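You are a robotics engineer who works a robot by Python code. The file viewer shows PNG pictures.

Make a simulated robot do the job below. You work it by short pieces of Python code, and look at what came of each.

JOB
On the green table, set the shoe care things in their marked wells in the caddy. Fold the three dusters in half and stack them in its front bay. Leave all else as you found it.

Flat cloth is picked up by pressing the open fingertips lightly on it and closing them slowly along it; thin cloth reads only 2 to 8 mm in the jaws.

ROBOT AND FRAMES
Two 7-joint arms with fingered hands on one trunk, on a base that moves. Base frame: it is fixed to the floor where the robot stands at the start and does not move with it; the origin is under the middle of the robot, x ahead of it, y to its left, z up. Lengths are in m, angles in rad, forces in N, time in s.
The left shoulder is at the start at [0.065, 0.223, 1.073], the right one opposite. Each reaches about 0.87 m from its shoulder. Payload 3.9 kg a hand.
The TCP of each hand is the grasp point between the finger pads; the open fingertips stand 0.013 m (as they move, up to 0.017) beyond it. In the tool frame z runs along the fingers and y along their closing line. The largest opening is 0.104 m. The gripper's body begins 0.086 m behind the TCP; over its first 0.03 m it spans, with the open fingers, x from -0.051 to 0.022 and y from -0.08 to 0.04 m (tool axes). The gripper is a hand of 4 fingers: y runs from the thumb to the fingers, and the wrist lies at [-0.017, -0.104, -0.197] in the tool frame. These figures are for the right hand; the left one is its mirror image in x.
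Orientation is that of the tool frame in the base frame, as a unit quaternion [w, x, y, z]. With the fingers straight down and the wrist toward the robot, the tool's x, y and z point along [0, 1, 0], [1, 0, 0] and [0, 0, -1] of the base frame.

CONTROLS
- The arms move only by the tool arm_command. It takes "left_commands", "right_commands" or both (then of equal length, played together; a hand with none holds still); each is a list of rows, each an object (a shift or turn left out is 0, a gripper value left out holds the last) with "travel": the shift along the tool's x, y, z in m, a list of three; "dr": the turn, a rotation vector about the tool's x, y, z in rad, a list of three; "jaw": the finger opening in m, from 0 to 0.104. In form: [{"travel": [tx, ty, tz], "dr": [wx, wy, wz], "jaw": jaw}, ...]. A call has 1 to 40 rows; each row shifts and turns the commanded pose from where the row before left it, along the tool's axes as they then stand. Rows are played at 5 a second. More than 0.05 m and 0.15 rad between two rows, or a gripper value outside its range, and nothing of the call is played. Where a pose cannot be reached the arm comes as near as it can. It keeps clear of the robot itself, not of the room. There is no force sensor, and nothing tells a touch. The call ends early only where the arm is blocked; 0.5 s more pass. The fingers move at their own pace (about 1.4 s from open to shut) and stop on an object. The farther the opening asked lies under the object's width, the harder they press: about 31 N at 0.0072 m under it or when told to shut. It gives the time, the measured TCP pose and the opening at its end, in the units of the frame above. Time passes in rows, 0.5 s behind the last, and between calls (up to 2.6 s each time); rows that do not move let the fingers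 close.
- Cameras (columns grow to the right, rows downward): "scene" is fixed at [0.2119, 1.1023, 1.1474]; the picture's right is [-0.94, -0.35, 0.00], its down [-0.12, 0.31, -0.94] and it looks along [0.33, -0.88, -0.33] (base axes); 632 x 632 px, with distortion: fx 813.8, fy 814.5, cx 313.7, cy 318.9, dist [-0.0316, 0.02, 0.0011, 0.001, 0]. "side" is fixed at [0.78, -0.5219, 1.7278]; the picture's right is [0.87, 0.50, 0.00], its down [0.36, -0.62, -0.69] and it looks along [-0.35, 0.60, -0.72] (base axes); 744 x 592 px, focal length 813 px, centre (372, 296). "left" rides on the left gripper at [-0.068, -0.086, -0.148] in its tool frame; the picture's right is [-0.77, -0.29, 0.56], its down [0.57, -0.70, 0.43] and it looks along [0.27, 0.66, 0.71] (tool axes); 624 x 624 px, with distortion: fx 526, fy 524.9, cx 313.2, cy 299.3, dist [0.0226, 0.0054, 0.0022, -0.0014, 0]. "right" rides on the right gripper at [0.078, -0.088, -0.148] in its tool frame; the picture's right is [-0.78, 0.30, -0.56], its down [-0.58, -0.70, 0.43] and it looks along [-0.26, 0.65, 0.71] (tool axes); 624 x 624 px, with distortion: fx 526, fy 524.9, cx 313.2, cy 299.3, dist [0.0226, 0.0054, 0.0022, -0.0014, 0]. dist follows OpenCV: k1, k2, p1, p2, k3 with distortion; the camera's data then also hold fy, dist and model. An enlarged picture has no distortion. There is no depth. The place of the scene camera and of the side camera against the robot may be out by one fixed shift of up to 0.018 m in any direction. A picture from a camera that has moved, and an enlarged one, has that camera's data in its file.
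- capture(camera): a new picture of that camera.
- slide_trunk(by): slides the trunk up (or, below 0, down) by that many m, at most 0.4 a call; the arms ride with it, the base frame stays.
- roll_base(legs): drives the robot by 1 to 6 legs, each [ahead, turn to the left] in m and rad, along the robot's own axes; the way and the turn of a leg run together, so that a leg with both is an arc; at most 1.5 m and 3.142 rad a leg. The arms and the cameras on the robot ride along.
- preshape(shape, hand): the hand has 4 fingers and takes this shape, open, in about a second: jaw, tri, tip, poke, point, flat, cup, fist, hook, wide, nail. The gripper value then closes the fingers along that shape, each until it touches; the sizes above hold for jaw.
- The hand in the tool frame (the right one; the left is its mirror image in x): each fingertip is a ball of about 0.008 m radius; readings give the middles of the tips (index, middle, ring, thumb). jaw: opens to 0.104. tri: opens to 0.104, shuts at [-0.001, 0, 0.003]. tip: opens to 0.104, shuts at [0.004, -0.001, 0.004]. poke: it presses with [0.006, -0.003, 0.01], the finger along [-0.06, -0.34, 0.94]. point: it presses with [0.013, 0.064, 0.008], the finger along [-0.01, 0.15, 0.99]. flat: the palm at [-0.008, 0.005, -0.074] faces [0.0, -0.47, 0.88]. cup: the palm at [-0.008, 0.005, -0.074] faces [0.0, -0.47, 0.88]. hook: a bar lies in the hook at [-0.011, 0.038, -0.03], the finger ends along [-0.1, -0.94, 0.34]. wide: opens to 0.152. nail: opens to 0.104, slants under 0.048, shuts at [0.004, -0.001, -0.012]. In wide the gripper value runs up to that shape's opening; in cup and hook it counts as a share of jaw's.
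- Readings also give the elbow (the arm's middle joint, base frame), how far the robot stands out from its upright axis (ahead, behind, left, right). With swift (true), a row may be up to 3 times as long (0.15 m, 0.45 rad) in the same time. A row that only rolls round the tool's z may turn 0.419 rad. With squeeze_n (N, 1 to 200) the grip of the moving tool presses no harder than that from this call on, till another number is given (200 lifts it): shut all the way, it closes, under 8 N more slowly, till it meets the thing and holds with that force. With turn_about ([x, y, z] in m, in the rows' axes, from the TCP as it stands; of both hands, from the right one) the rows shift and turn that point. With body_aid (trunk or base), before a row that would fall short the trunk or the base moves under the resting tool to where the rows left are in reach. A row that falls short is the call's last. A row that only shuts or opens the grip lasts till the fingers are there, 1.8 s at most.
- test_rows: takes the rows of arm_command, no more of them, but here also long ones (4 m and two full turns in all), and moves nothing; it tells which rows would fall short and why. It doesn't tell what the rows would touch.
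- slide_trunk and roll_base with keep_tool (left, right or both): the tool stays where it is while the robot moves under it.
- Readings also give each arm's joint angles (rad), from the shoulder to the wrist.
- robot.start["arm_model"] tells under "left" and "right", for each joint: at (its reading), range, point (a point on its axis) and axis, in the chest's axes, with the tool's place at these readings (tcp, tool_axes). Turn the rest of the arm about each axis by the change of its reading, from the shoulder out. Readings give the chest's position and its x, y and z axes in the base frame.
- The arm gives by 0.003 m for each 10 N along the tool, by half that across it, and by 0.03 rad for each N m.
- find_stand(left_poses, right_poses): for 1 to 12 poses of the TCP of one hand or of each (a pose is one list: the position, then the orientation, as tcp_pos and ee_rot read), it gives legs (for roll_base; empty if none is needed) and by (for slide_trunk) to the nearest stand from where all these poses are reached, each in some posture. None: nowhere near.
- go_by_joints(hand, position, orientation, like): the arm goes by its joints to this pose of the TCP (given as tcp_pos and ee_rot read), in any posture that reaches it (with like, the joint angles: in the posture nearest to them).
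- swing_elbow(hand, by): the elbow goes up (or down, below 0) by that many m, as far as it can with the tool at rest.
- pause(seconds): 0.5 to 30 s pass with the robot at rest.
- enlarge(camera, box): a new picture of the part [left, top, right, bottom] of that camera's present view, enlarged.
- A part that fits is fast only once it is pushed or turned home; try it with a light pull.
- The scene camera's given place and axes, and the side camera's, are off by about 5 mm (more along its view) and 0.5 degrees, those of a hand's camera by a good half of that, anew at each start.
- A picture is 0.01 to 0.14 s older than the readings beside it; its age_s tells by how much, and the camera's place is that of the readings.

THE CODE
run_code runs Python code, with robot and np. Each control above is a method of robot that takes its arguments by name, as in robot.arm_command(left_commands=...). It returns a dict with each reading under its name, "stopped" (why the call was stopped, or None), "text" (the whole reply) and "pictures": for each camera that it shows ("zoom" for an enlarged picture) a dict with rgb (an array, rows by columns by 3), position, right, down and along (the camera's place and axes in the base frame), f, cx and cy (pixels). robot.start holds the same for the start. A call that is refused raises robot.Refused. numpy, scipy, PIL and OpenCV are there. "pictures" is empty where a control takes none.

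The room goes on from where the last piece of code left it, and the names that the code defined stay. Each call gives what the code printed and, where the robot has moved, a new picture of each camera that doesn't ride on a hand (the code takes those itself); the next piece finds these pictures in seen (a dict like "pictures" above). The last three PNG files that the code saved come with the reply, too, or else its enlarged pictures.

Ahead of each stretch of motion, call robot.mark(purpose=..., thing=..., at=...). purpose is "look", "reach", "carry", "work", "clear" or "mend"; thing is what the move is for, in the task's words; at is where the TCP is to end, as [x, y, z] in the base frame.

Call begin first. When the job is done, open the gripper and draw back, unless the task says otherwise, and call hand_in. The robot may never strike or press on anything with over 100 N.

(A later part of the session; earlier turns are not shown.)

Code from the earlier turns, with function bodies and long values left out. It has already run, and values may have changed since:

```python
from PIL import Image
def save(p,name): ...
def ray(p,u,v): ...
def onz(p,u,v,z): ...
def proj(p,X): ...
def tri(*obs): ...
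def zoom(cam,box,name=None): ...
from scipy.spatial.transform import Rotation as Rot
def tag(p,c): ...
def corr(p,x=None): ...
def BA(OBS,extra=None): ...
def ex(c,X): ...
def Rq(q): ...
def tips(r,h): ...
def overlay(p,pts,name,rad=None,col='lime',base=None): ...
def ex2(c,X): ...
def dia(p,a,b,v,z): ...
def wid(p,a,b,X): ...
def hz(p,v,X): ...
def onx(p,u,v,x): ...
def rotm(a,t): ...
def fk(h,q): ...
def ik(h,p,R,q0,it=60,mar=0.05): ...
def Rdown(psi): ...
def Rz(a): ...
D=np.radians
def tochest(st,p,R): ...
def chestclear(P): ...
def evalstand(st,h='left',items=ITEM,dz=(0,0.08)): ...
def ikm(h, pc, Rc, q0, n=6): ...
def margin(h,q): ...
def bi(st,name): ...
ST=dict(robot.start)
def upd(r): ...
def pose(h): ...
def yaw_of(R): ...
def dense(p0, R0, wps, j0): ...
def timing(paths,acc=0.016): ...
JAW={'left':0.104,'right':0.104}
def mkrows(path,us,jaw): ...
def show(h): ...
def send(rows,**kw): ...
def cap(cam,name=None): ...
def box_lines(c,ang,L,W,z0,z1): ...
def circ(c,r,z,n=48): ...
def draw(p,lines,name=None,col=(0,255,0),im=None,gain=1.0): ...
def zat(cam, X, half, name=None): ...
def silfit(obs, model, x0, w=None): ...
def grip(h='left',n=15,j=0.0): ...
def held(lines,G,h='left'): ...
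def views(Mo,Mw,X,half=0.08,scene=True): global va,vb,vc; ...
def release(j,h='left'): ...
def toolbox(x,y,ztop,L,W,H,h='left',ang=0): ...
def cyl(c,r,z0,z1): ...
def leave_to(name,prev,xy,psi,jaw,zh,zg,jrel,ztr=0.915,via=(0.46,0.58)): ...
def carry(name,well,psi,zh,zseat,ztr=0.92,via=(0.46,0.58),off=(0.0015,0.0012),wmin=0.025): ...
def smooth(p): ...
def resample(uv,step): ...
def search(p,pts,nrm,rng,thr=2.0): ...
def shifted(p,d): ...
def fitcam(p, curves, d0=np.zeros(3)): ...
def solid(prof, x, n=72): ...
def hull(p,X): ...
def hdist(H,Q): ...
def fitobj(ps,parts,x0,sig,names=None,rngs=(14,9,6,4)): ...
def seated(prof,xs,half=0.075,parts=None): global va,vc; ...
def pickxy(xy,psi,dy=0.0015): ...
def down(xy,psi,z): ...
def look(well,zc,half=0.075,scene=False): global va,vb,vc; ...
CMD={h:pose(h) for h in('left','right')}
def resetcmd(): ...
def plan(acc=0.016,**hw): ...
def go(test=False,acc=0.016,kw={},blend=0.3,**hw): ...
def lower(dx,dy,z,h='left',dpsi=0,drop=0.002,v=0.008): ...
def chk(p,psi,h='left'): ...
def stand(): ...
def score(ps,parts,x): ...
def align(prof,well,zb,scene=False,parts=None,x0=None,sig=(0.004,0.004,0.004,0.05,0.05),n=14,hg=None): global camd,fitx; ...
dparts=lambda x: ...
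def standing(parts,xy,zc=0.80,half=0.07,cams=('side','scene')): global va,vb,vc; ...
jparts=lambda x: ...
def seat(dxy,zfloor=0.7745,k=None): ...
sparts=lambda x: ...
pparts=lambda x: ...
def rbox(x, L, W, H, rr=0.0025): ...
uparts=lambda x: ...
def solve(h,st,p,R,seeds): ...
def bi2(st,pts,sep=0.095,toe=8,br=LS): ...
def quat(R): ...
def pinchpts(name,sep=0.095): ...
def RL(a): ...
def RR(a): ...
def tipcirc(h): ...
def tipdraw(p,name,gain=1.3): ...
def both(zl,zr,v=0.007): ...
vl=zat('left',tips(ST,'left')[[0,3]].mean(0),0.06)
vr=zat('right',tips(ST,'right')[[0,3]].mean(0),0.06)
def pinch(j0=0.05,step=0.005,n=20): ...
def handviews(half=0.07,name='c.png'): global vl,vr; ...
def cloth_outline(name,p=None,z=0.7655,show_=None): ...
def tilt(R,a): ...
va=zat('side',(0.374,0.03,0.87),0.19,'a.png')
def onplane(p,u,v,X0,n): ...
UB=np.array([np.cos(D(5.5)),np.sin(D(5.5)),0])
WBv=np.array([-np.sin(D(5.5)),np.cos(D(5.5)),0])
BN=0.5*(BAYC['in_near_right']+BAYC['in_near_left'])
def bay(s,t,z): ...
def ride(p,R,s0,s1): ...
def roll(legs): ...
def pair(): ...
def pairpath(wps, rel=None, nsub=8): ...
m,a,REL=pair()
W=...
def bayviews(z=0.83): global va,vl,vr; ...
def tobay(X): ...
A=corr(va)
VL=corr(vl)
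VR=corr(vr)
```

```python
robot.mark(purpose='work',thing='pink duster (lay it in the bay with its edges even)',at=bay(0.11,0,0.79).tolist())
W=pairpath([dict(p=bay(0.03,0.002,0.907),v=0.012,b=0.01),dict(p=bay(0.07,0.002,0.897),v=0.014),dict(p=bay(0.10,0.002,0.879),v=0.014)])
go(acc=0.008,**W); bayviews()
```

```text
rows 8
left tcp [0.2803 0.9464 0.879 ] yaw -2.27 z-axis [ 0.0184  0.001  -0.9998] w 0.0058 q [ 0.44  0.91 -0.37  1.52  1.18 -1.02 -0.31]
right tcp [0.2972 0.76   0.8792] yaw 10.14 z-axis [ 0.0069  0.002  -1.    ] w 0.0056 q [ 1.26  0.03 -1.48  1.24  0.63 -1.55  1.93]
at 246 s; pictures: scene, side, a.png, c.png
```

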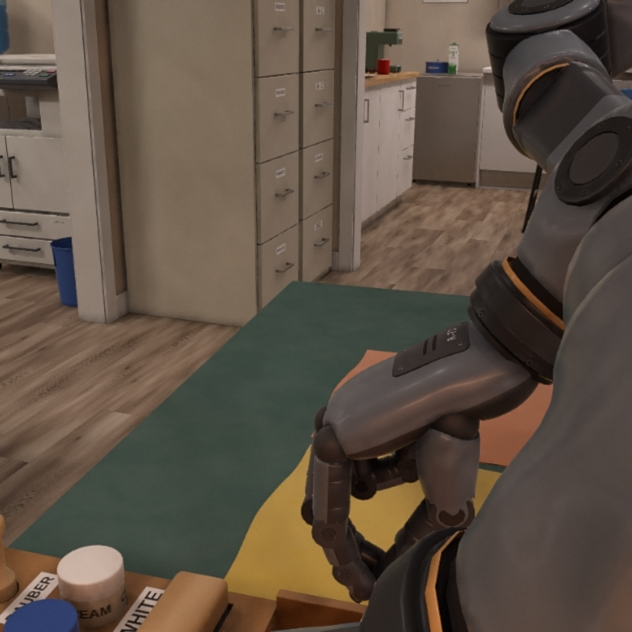

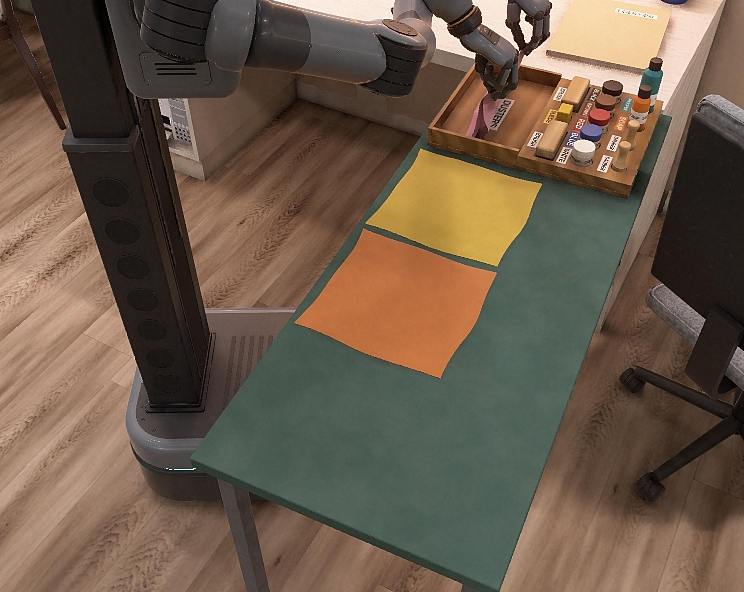

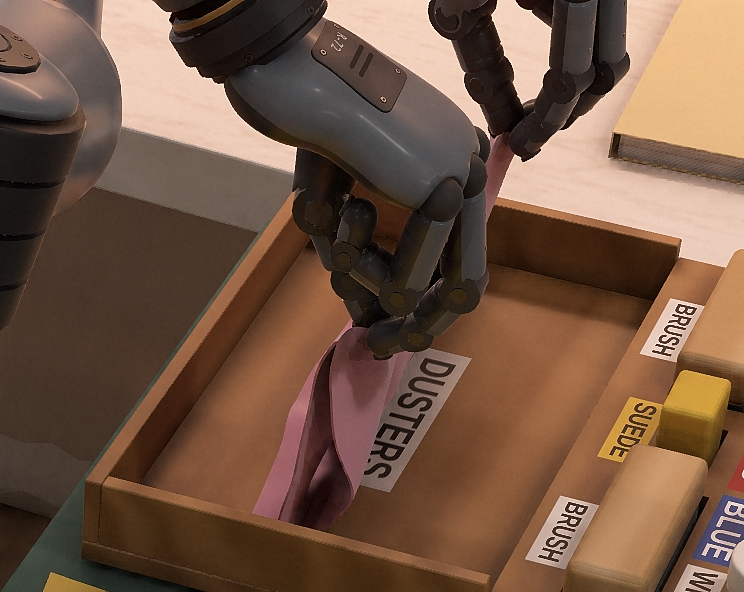

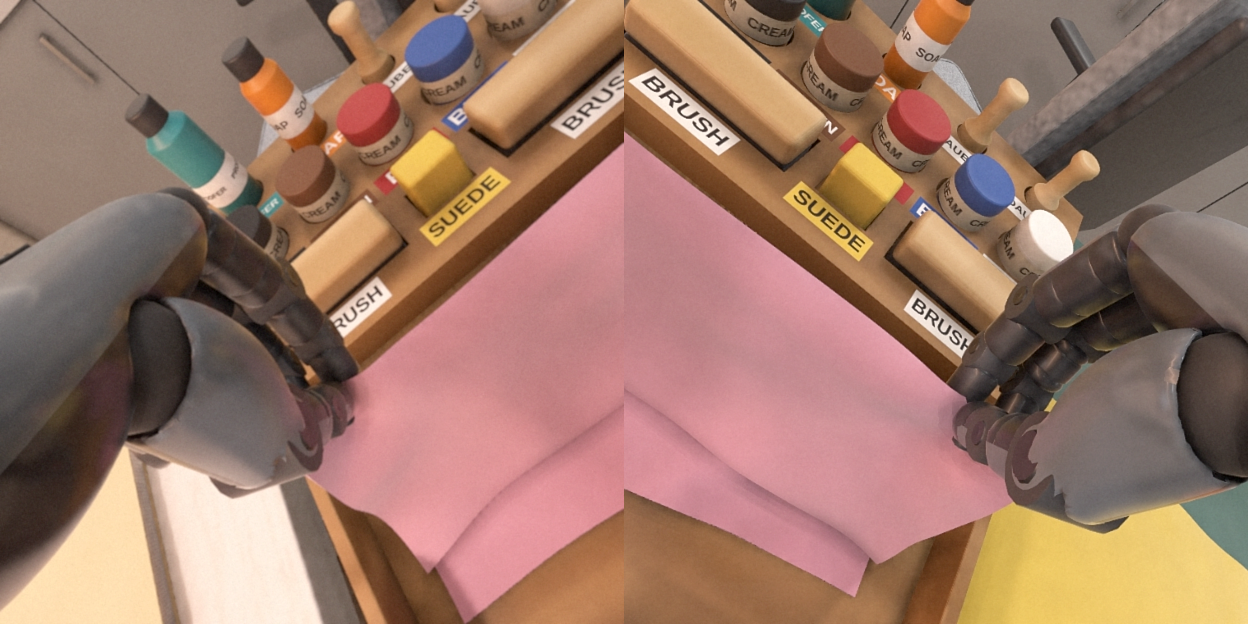

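```python
VL=corr(vl); VR=corr(vr)
print('long',[tobay(onz(VL,u,v,0.772)) for u,v in ((468,622),(540,565),(622,516))],[tobay(onz(VR,u,v,0.772)) for u,v in ((232,597),(120,543),(2,490))])
print('short',[tobay(onz(VL,u,v,0.777)) for u,v in ((431,573),(520,474),(622,397))],[tobay(onz(VR,u,v,0.78)) for u,v in ((252,563),(120,475),(2,392))])
```

```text
long [array([0.0456, 0.1224, 0.772 ]), array([0.0472, 0.083 , 0.772 ]), array([0.0448, 0.0446, 0.772 ])] [array([ 0.0584, -0.1226,  0.772 ]), array([ 0.0524, -0.0662,  0.772 ]), array([ 0.0462, -0.0155,  0.772 ])]
short [array([0.0675, 0.1246, 0.777 ]), array([0.078 , 0.0657, 0.777 ]), array([0.0782, 0.0114, 0.777 ])] [array([ 0.0723, -0.1213,  0.78  ]), array([ 0.0718, -0.0488,  0.78  ]), array([0.0733, 0.0096, 0.78  ])]
at 246 s; pictures: none, as the robot has not moved
```

```python
W=pairpath([dict(p=bay(0.042,0.002,0.879),v=0.012)])
go(acc=0.008,**W); bayviews()
```

```text
rows 6
left tcp [0.223  0.941  0.8789] yaw -2.27 z-axis [ 0.0198  0.0024 -0.9998] w 0.0058 q [ 0.24  1.01 -0.26  1.7   1.22 -1.   -0.3 ]
right tcp [0.2393 0.7548 0.8794] yaw 10.14 z-axis [ 0.0085  0.0007 -1.    ] w 0.004 q [ 1.23 -0.03 -1.48  1.32  0.6  -1.66  2.02]
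at 248 s; pictures: scene, side, a.png, c.png
```

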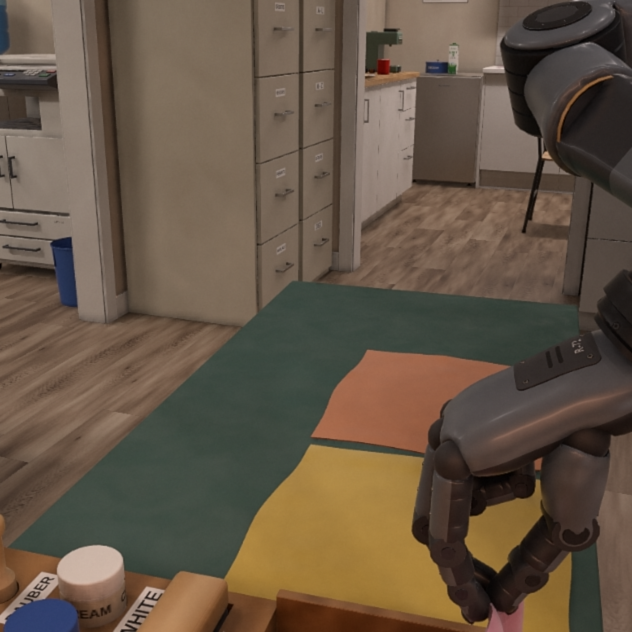

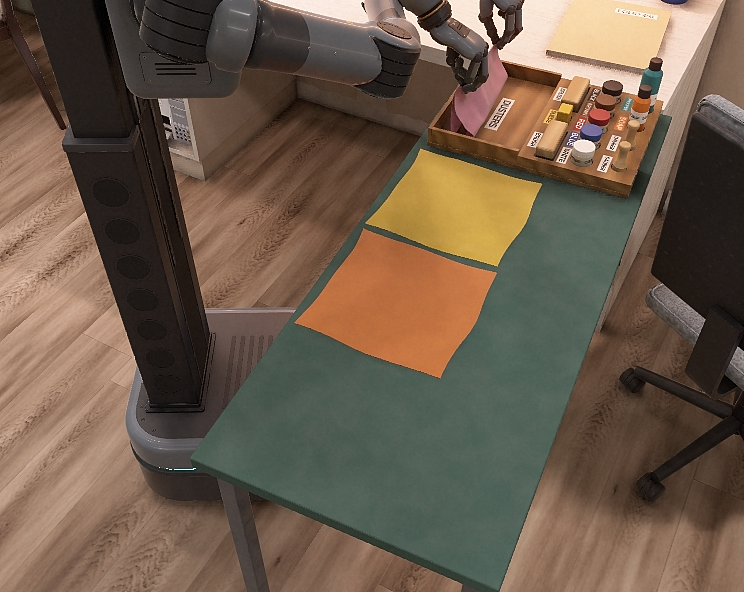

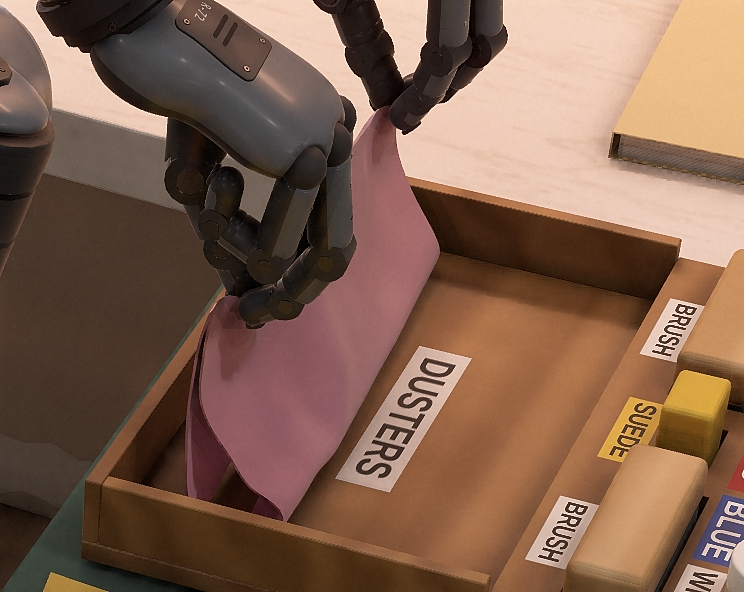

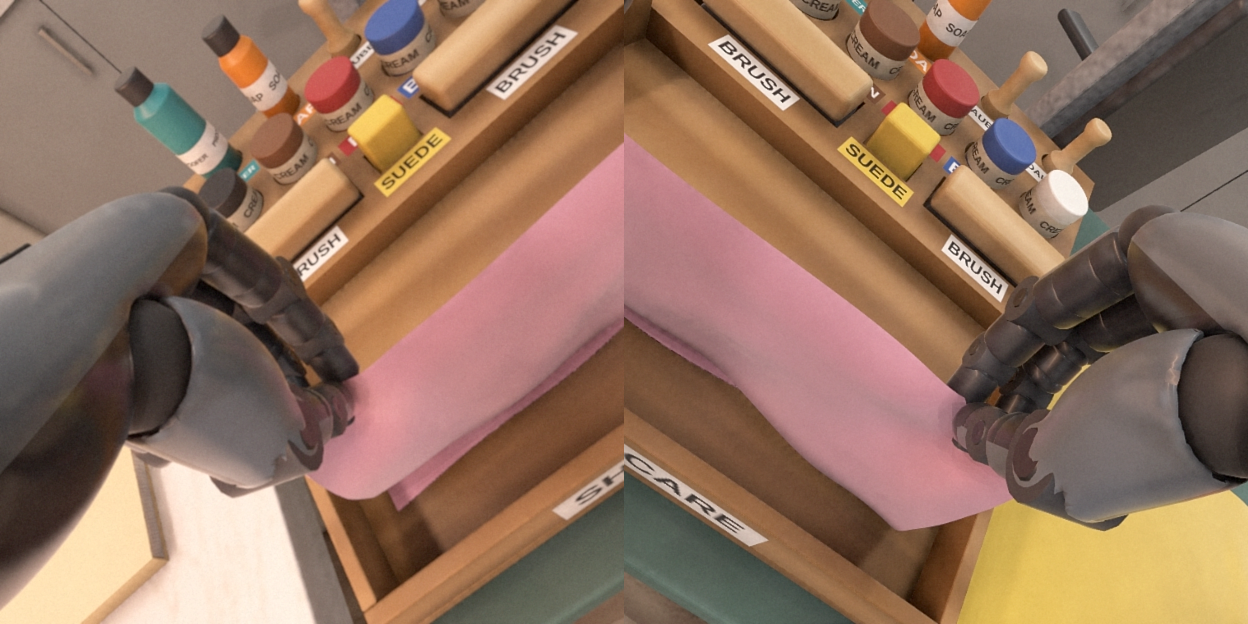

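```python
W=pairpath([dict(p=bay(0.056,0.002,0.884),v=0.008)])
go(acc=0.008,**W); bayviews()
```

```text
rows 3
left tcp [0.2378 0.9424 0.8838] yaw -2.27 z-axis [ 0.0184  0.001  -0.9998] w 0.0058 q [ 0.3   0.99 -0.28  1.67  1.21 -1.02 -0.3 ]
right tcp [0.253  0.7562 0.8841] yaw 10.14 z-axis [ 0.0069  0.002  -1.    ] w 0.0034 q [ 1.24 -0.01 -1.47  1.32  0.61 -1.65  1.99]
at 249 s; pictures: scene, side, a.png, c.png
```

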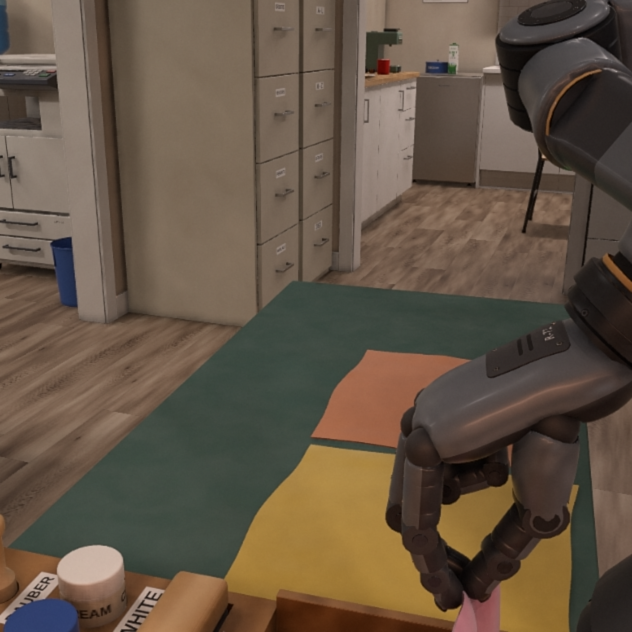

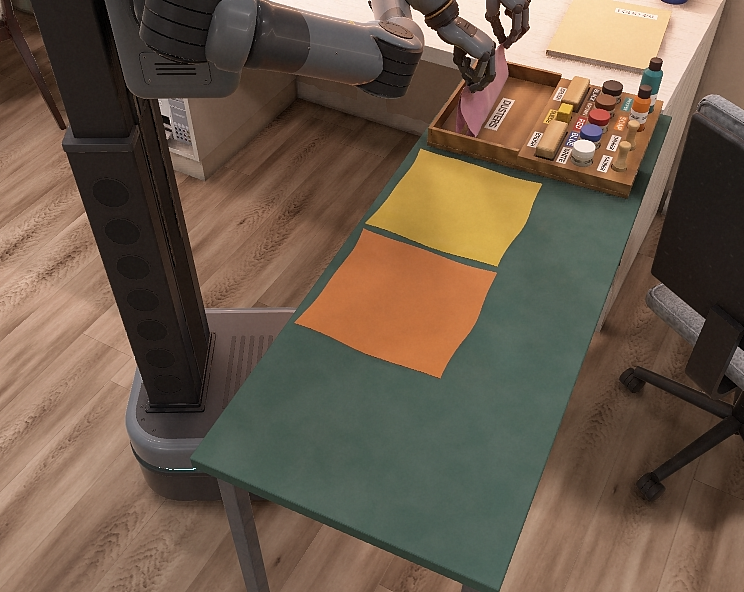

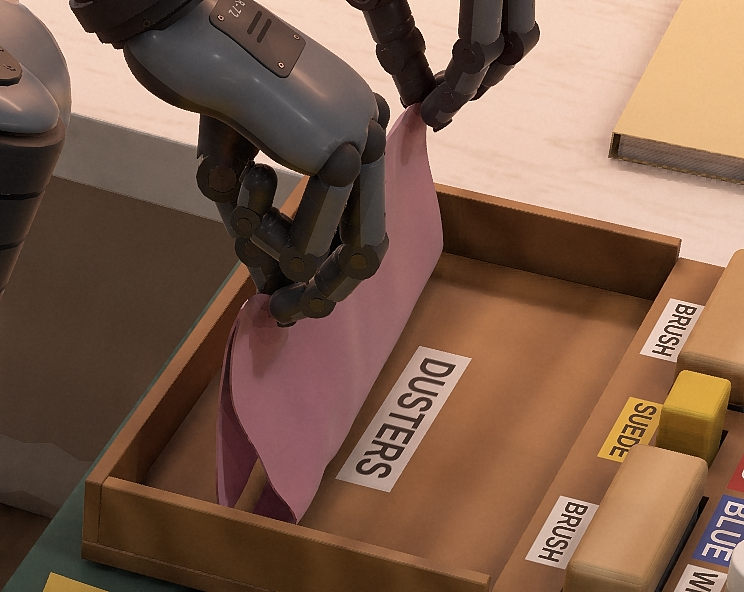

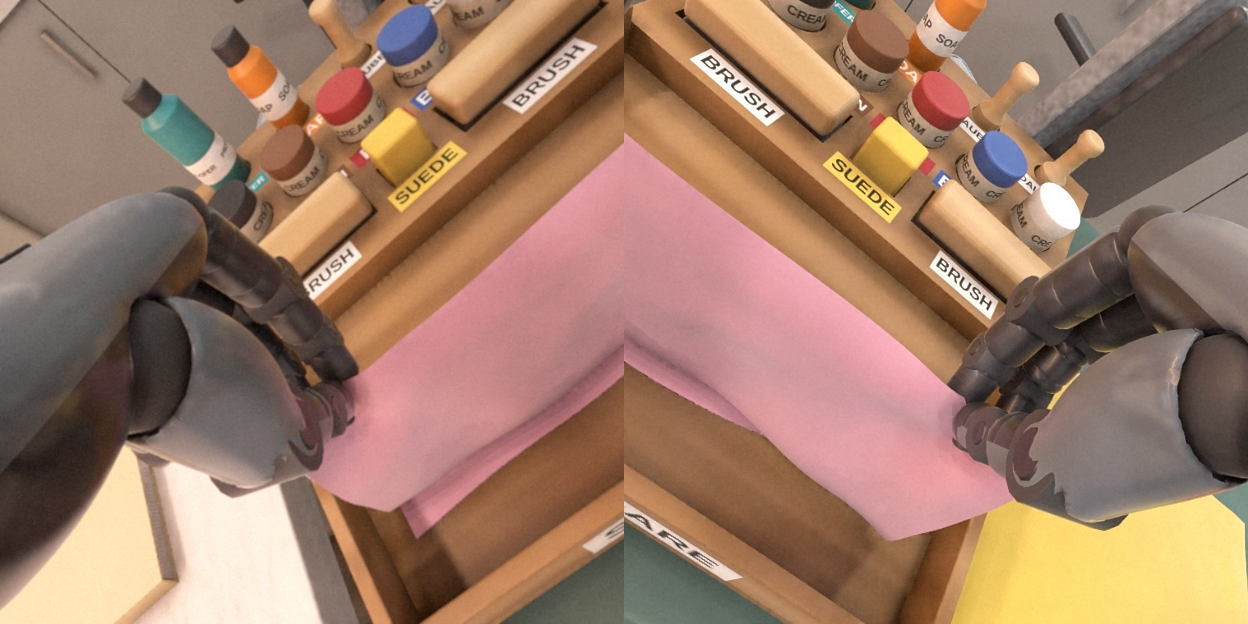

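```python
W=pairpath([dict(p=bay(0.074,0.002,0.879),v=0.010),dict(p=bay(0.100,0.002,0.852),v=0.013),dict(p=bay(0.122,0.002,0.822),v=0.013),dict(p=bay(0.134,0.002,0.800),v=0.012)])
go(acc=0.008,**W); bayviews(0.81); print(ST['left_fingertips'],ST['right_fingertips'])
```

```text
rows 11
left tcp [0.3149 0.95   0.8003] yaw -2.27 z-axis [ 0.0184  0.001  -0.9998] w 0.0058 q [ 0.55  0.73 -0.47  1.21  1.16 -0.9  -0.46]
right tcp [0.3311 0.7634 0.8006] yaw 10.14 z-axis [ 0.0069  0.002  -1.    ] w 0.0034 q [ 1.26 -0.06 -1.69  0.96  0.73 -1.28  1.96]
[[-0.0084, 0.0136, 0.0039], [0.0107, 0.0076, 0.0013], [0.03, -0.0046, -0.0642], [-0.002, -0.0002, -0.0009]] [[0.008, 0.0118, 0.0032], [-0.0114, 0.0071, 0.0034], [-0.0303, -0.005, -0.0635], [0.0008, -0.0018, 0.0001]]
at 252 s; pictures: scene, side, a.png, c.png
```

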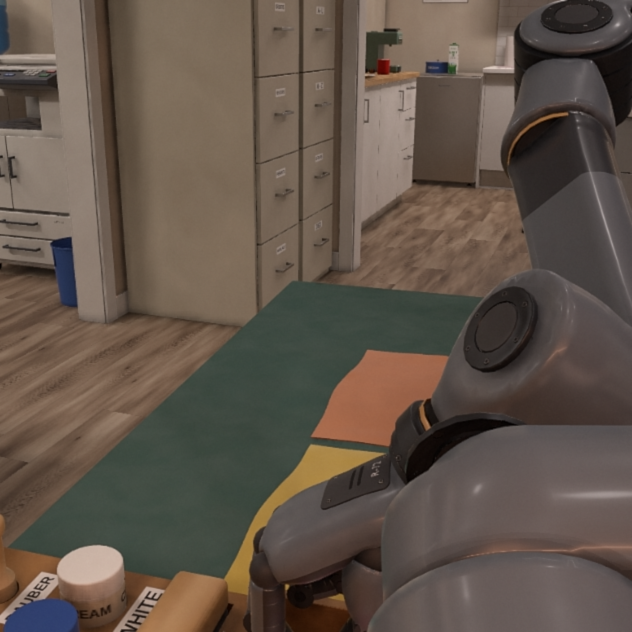

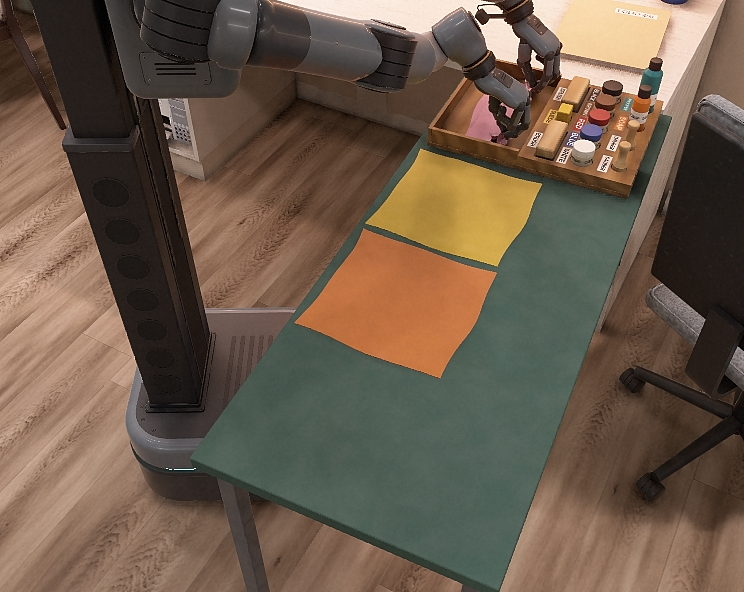

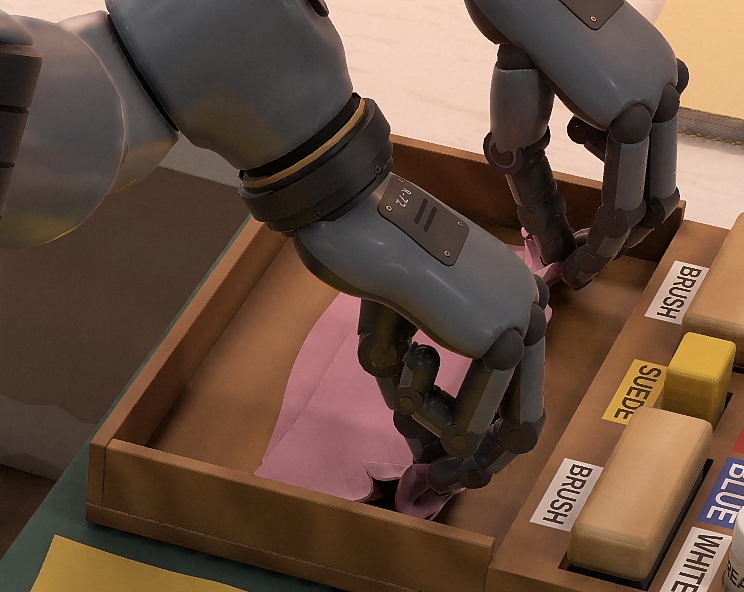

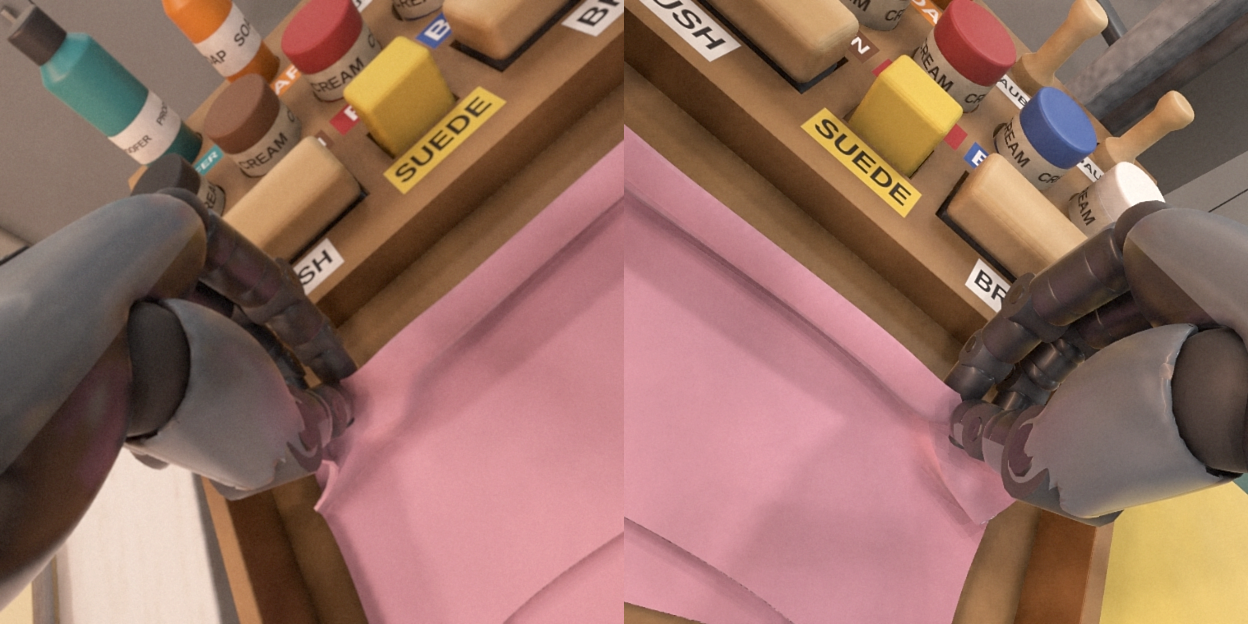

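```python
VL=corr(vl); VR=corr(vr); A=corr(va)
print('top edge',[tobay(onz(VL,u,v,0.775)) for u,v in ((505,622),(560,572),(622,530))],[tobay(onz(VR,u,v,0.775)) for u,v in ((2,518),(90,570),(160,620))],[tobay(onz(A,u,v,0.775)) for u,v in ((320,382),(295,425),(265,465))])
print('bottom edge',[tobay(onz(A,u,v,0.772)) for u,v in ((338,295),(305,340),(288,385),(257,473))])
print('sides',[tobay(onz(VL,u,v,0.775)) for u,v in ((366,622),(335,540))],[tobay(onz(VR,u,v,0.775)) for u,v in ((328,622),(355,540))])
```

```text
top edge [array([0.0599, 0.0864, 0.775 ]), array([0.062 , 0.0657, 0.775 ]), array([0.0617, 0.0455, 0.775 ])] [array([ 0.0594, -0.0215,  0.775 ]), array([ 0.0597, -0.048 ,  0.775 ]), array([ 0.0585, -0.0719,  0.775 ])] [array([ 0.0565, -0.0237,  0.775 ]), array([ 0.0576, -0.061 ,  0.775 ]), array([ 0.0559, -0.0961,  0.775 ])]
bottom edge [array([0.0387, 0.0535, 0.772 ]), array([0.0372, 0.0107, 0.772 ]), array([ 0.0425, -0.0277,  0.772 ]), array([ 0.0534, -0.0992,  0.772 ])]
sides [array([0.0807, 0.1255, 0.775 ]), array([0.1075, 0.1238, 0.775 ])] [array([ 0.082 , -0.1233,  0.775 ]), array([ 0.1098, -0.1237,  0.775 ])]
at 252 s; pictures: none, as the robot has not moved
```

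```python
go(acc=0.008,**pairpath([dict(p=bay(0.144,0.002,0.803),v=0.008)]))
def letgo(name,s,z,j=0.018):
    robot.mark(purpose='clear',thing=name,at=bay(s,0,0.88).tolist())
    rows=[{'jaw':j},{}]
    upd(robot.arm_command(left_commands=rows,right_commands=rows)); JAW['left']=JAW['right']=j
    go(acc=0.01,**pairpath([dict(p=bay(s+0.014,0.002,z+0.014),v=0.01,b=0.008),dict(p=bay(s+0.016,0.002,z+0.075),v=0.025)]))
letgo('pink duster',0.144,0.803)
bayviews(0.80)
```

```text
rows 2
left tcp [0.3249 0.9508 0.802 ] yaw -2.27 z-axis [ 0.0184  0.001  -0.9998] w 0.0058 q [ 0.59  0.71 -0.48  1.16  1.15 -0.9  -0.46]
right tcp [0.3405 0.7641 0.8028] yaw 10.14 z-axis [ 0.0069  0.002  -1.    ] w 0.0034 q [ 1.27 -0.06 -1.68  0.94  0.74 -1.27  1.94]
rows 7
left tcp [0.3404 0.9527 0.878 ] yaw -2.27 z-axis [ 0.0198  0.0024 -0.9998] w 0.0176 q [ 0.65  0.77 -0.44  1.27  1.14 -1.02 -0.36]
right tcp [0.3568 0.766  0.8781] yaw 10.14 z-axis [ 0.0069  0.002  -1.    ] w 0.0184 q [ 1.4   0.08 -1.61  1.13  0.82 -1.36  1.91]
at 256 s; pictures: scene, side, a.png, c.png
```

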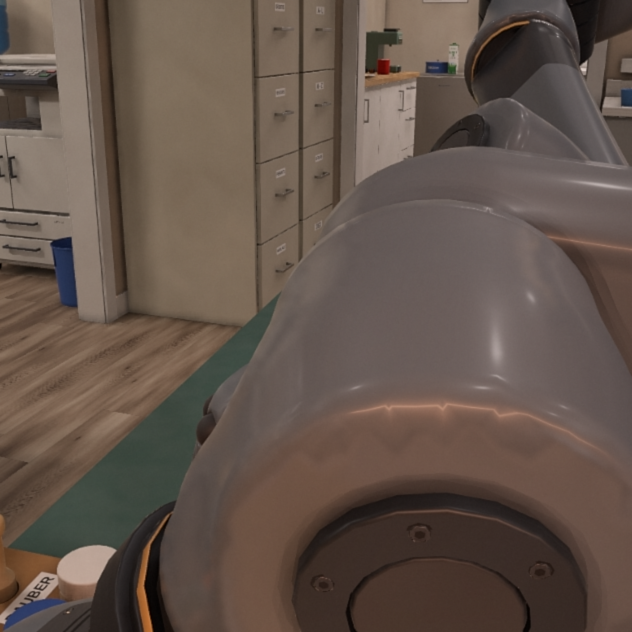

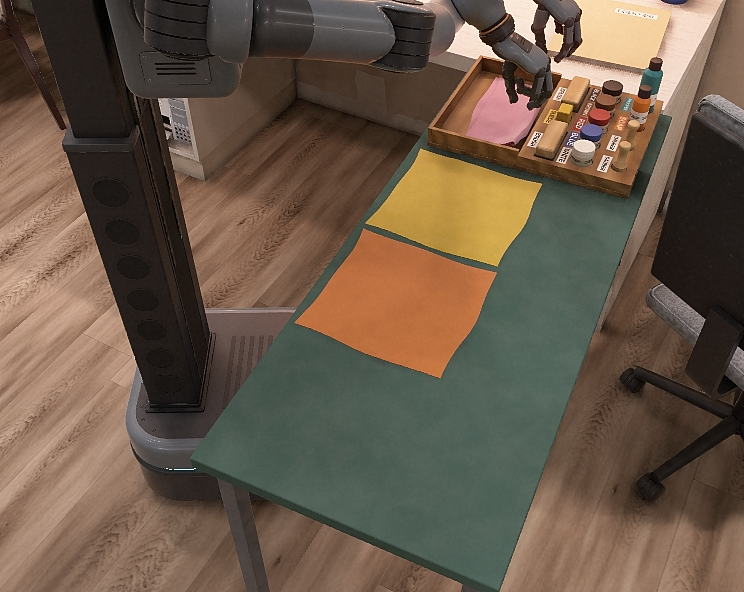

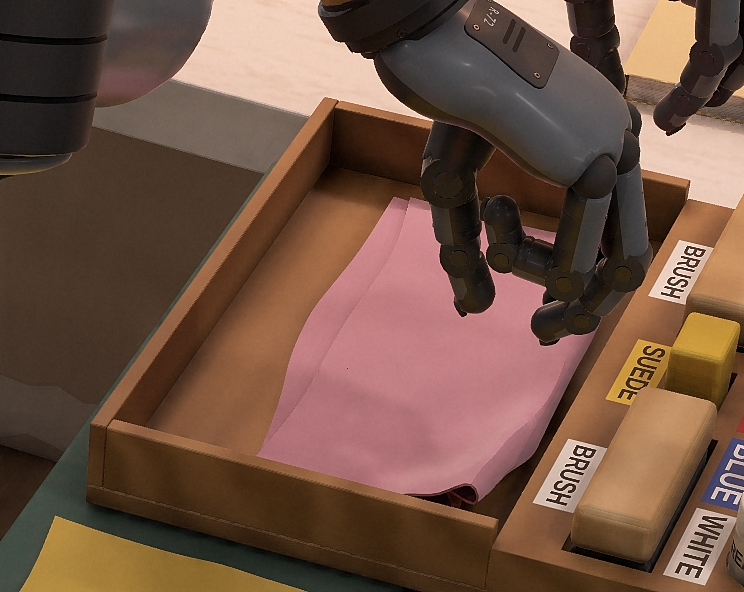

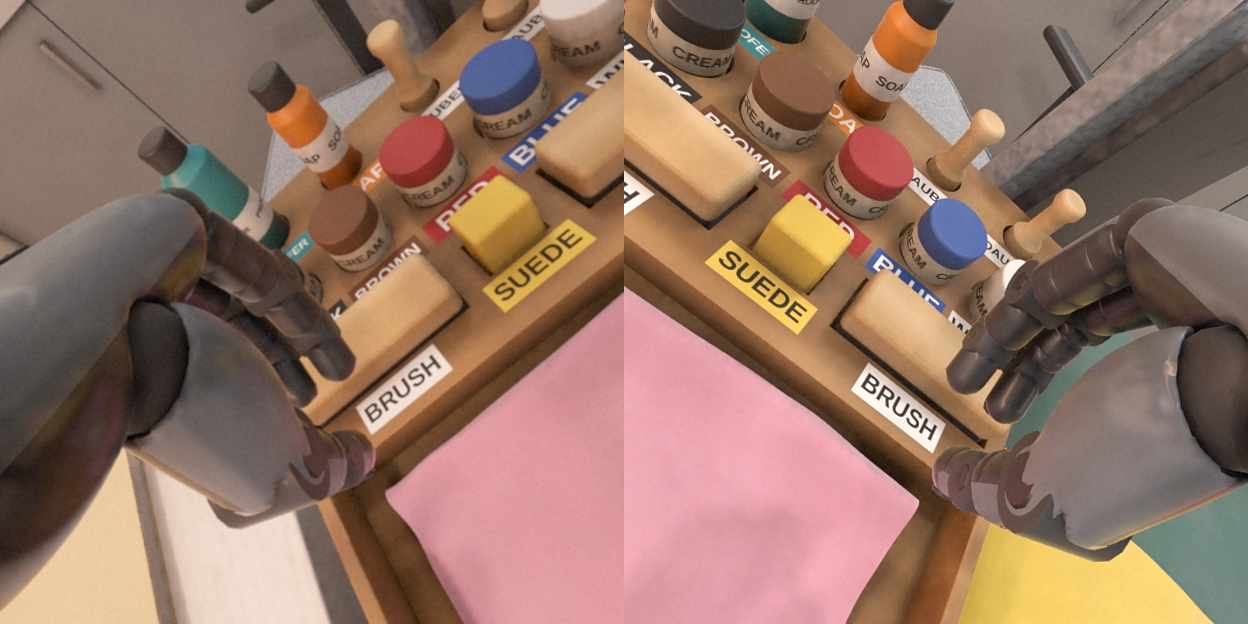

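```python
def approach(name,delta=0.014,sep=0.093,ztr=0.885,test=False):
    a,b,ang=pinchpts(name,sep); u=np.array([np.cos(D(ang)),np.sin(D(ang)),0]); a=a+delta*u; b=b+delta*u
    W={h:[dict(p=(P[0],P[1],ztr),R=tilt(R,0.018),b=0.04,j=0.05),dict(p=(P[0],P[1],0.79),v=0.025)] for h,P,R in(('left',a,RL(ang)),('right',b,RR(ang)))}
    r=go(test=True,**W)
    if 'every row is in reach' in r['text'] and not test:
        robot.mark(purpose='reach',thing=name+' duster',at=[b[0],b[1],0.776]); go(**W)
    return a,b,ang
PL,PRr,ang=approach('yellow')
cloth_outline('yellow'); handviews(0.09); print(ST['left_fingertips'],ST['right_fingertips'])
```

```text
rows 13
every row is in reach
left fingertips at the last pose, as now bent (base frame): [[0.35, 0.64, 0.787], [0.351, 0.659, 0.787], [0.326, 0.679, 0.844], [0.315, 0.649, 0.787]]
right fingertips at the last pose, as now bent (base frame): [[0.361, 0.473, 0.786], [0.363, 0.454, 0.786], [0.343, 0.431, 0.844], [0.328, 0.459, 0.787]]
rows 13
left tcp [0.3336 0.6479 0.7902] yaw -1.95 z-axis [ 0.0156  0.0011 -0.9999] w 0.0476 q [ 0.31  0.54 -0.82  1.82  0.35 -0.99  0.4 ]
right tcp [0.346  0.4618 0.7896] yaw 10.14 z-axis [ 0.011   0.0038 -0.9999] w 0.0484 q [ 1.07  0.92 -1.88  2.13  0.26 -1.4   2.26]
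[[-0.0106, 0.0319, 0.0041], [0.0106, 0.032, 0.0039], [0.0306, -0.0066, -0.0545], [0.0, -0.0336, 0.0025]] [[0.0098, 0.032, 0.005], [-0.0109, 0.0322, 0.0046], [-0.0301, -0.007, -0.0539], [0.0005, -0.0338, 0.0023]]
at 259 s; pictures: scene, side, a.png, c.png
```

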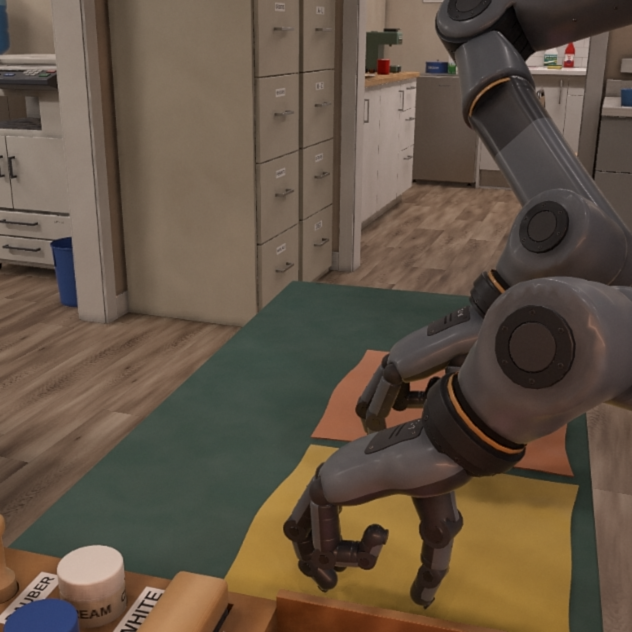

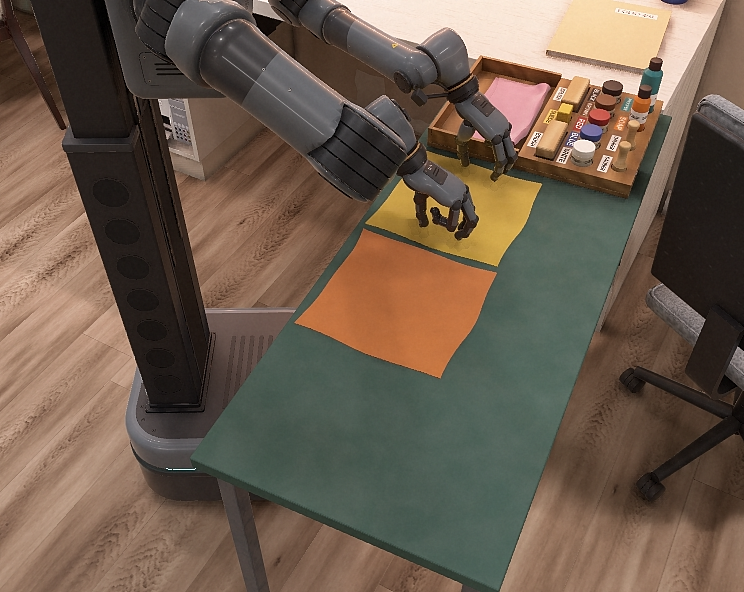

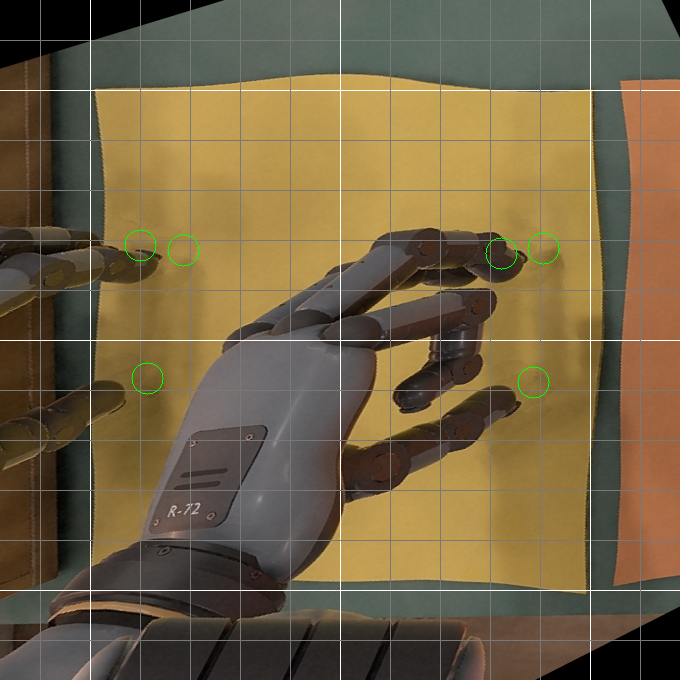

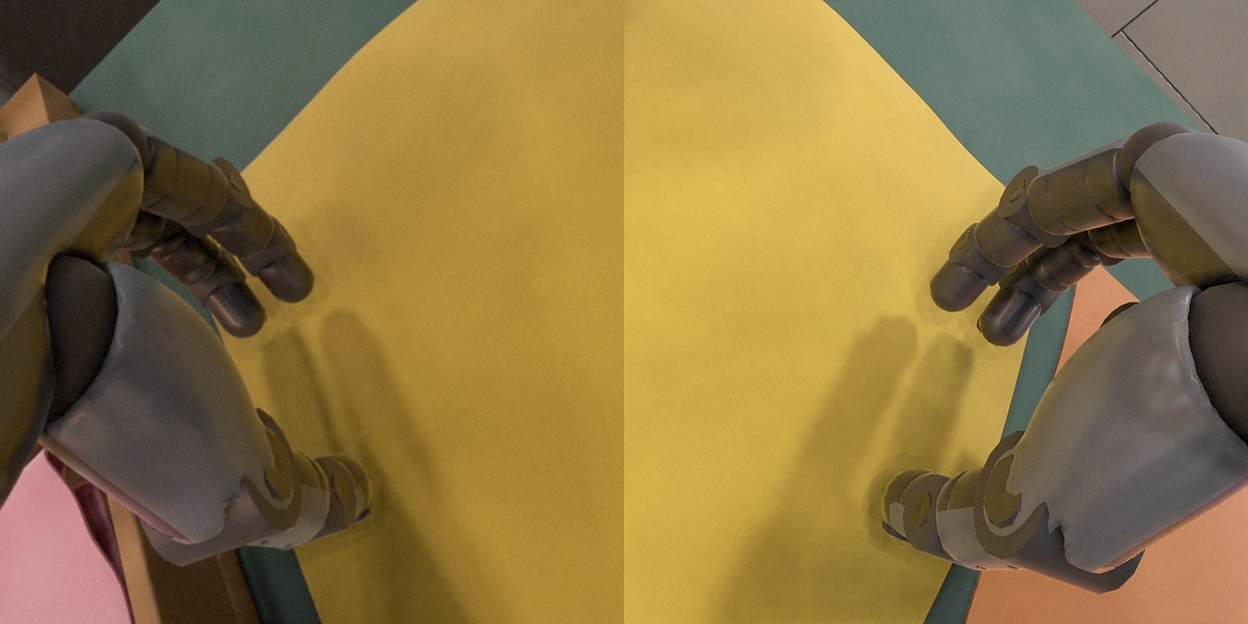

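```python
def press(zl=0.7738,zr=0.7725,bias=0.0002):
    W={}
    for h,z in(('left',zl),('right',zr)):
        T=tips(ST,h); d=T[3,2]-T[:2,2].mean()+bias; a=np.clip(d/0.066,-0.03,0.03); p,R=CMD[h]
        W[h]=[dict(p=np.r_[p[:2],z+0.008],R=tilt(R,a),b=0.0,v=0.008),dict(p=np.r_[p[:2],z],v=0.006)]
    go(blend=0,**W)
    for h in W: print(h,'short by',round(pose(h)[0][2]-CMD[h][0][2],4),'tips z',tips(ST,h)[[0,1,3],2],ST[h+'_fingertips'])
press()
```

```text
rows 3
left tcp [0.3335 0.6481 0.7772] yaw -1.94 z-axis [ 0.0282 -0.0033 -0.9996] w 0.0484 q [ 0.3   0.53 -0.82  1.78  0.33 -0.94  0.4 ]
right tcp [0.3456 0.4633 0.7764] yaw 10.22 z-axis [ 0.0402  0.0107 -0.9991] w 0.0486 q [ 1.04  0.88 -1.9   2.09  0.2  -1.41  2.29]
left short by 0.0034 tips z [0.774  0.7742 0.7732] [[-0.0106, 0.0319, 0.0041], [0.0106, 0.032, 0.0039], [0.0306, -0.0066, -0.0545], [0.0002, -0.0338, 0.003]]
right short by 0.0039 tips z [0.7728 0.7731 0.7716] [[0.0098, 0.032, 0.005], [-0.0109, 0.0322, 0.0046], [-0.0301, -0.007, -0.0539], [-0.0011, -0.0332, 0.0034]]
at 260 s; pictures: scene, side
```

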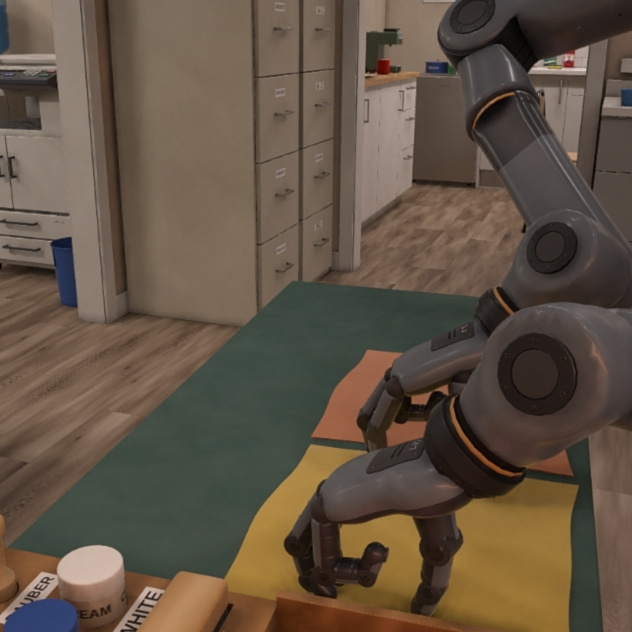

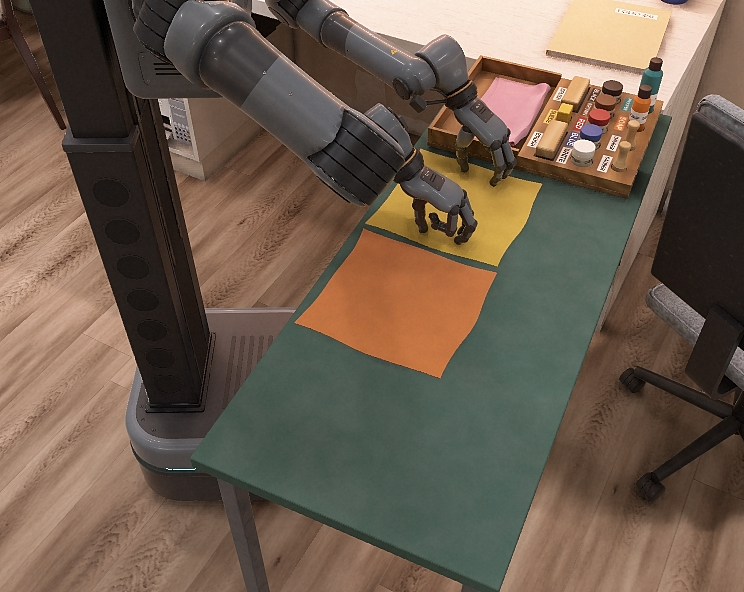

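```python
robot.mark(purpose='work',thing='yellow duster (pinch its middle line)',at=[PRr[0],PRr[1],0.776])
def pinch(js=(0.044,0.038,0.032,0.026,0.02,0.013,0.006,0.0),n=20):
    rows=[{'jaw':float(j)} for j in js]
    r=upd(robot.arm_command(left_commands=rows,right_commands=rows,squeeze_n=n)); JAW['left']=JAW['right']=js[-1]
    show('left');show('right'); print(ST['left_fingertips'],ST['right_fingertips'])
pinch()
cloth_outline('yellow'); vb=zat('scene',(0.335,0.58,0.785),0.11,'b.png'); handviews()
```

```text
left tcp [0.3345 0.6477 0.7775] yaw -1.94 z-axis [ 0.0324 -0.0048 -0.9995] w 0.0 q [ 0.3   0.53 -0.82  1.78  0.33 -0.94  0.4 ]
right tcp [0.3461 0.4623 0.7743] yaw 10.06 z-axis [ 0.0472  0.0127 -0.9988] w 0.0018 q [ 1.03  0.88 -1.9   2.08  0.19 -1.41  2.29]
[[-0.0074, 0.0069, 0.0045], [0.0109, 0.0042, 0.0036], [0.0306, -0.0066, -0.0545], [-0.0004, -0.0042, 0.0035]] [[0.0066, 0.0065, 0.0028], [-0.0106, 0.0029, 0.0006], [-0.0297, -0.0057, -0.0639], [0.0002, -0.0017, 0.0008]]
at 265 s; pictures: scene, side, a.png, b.png, c.png
```

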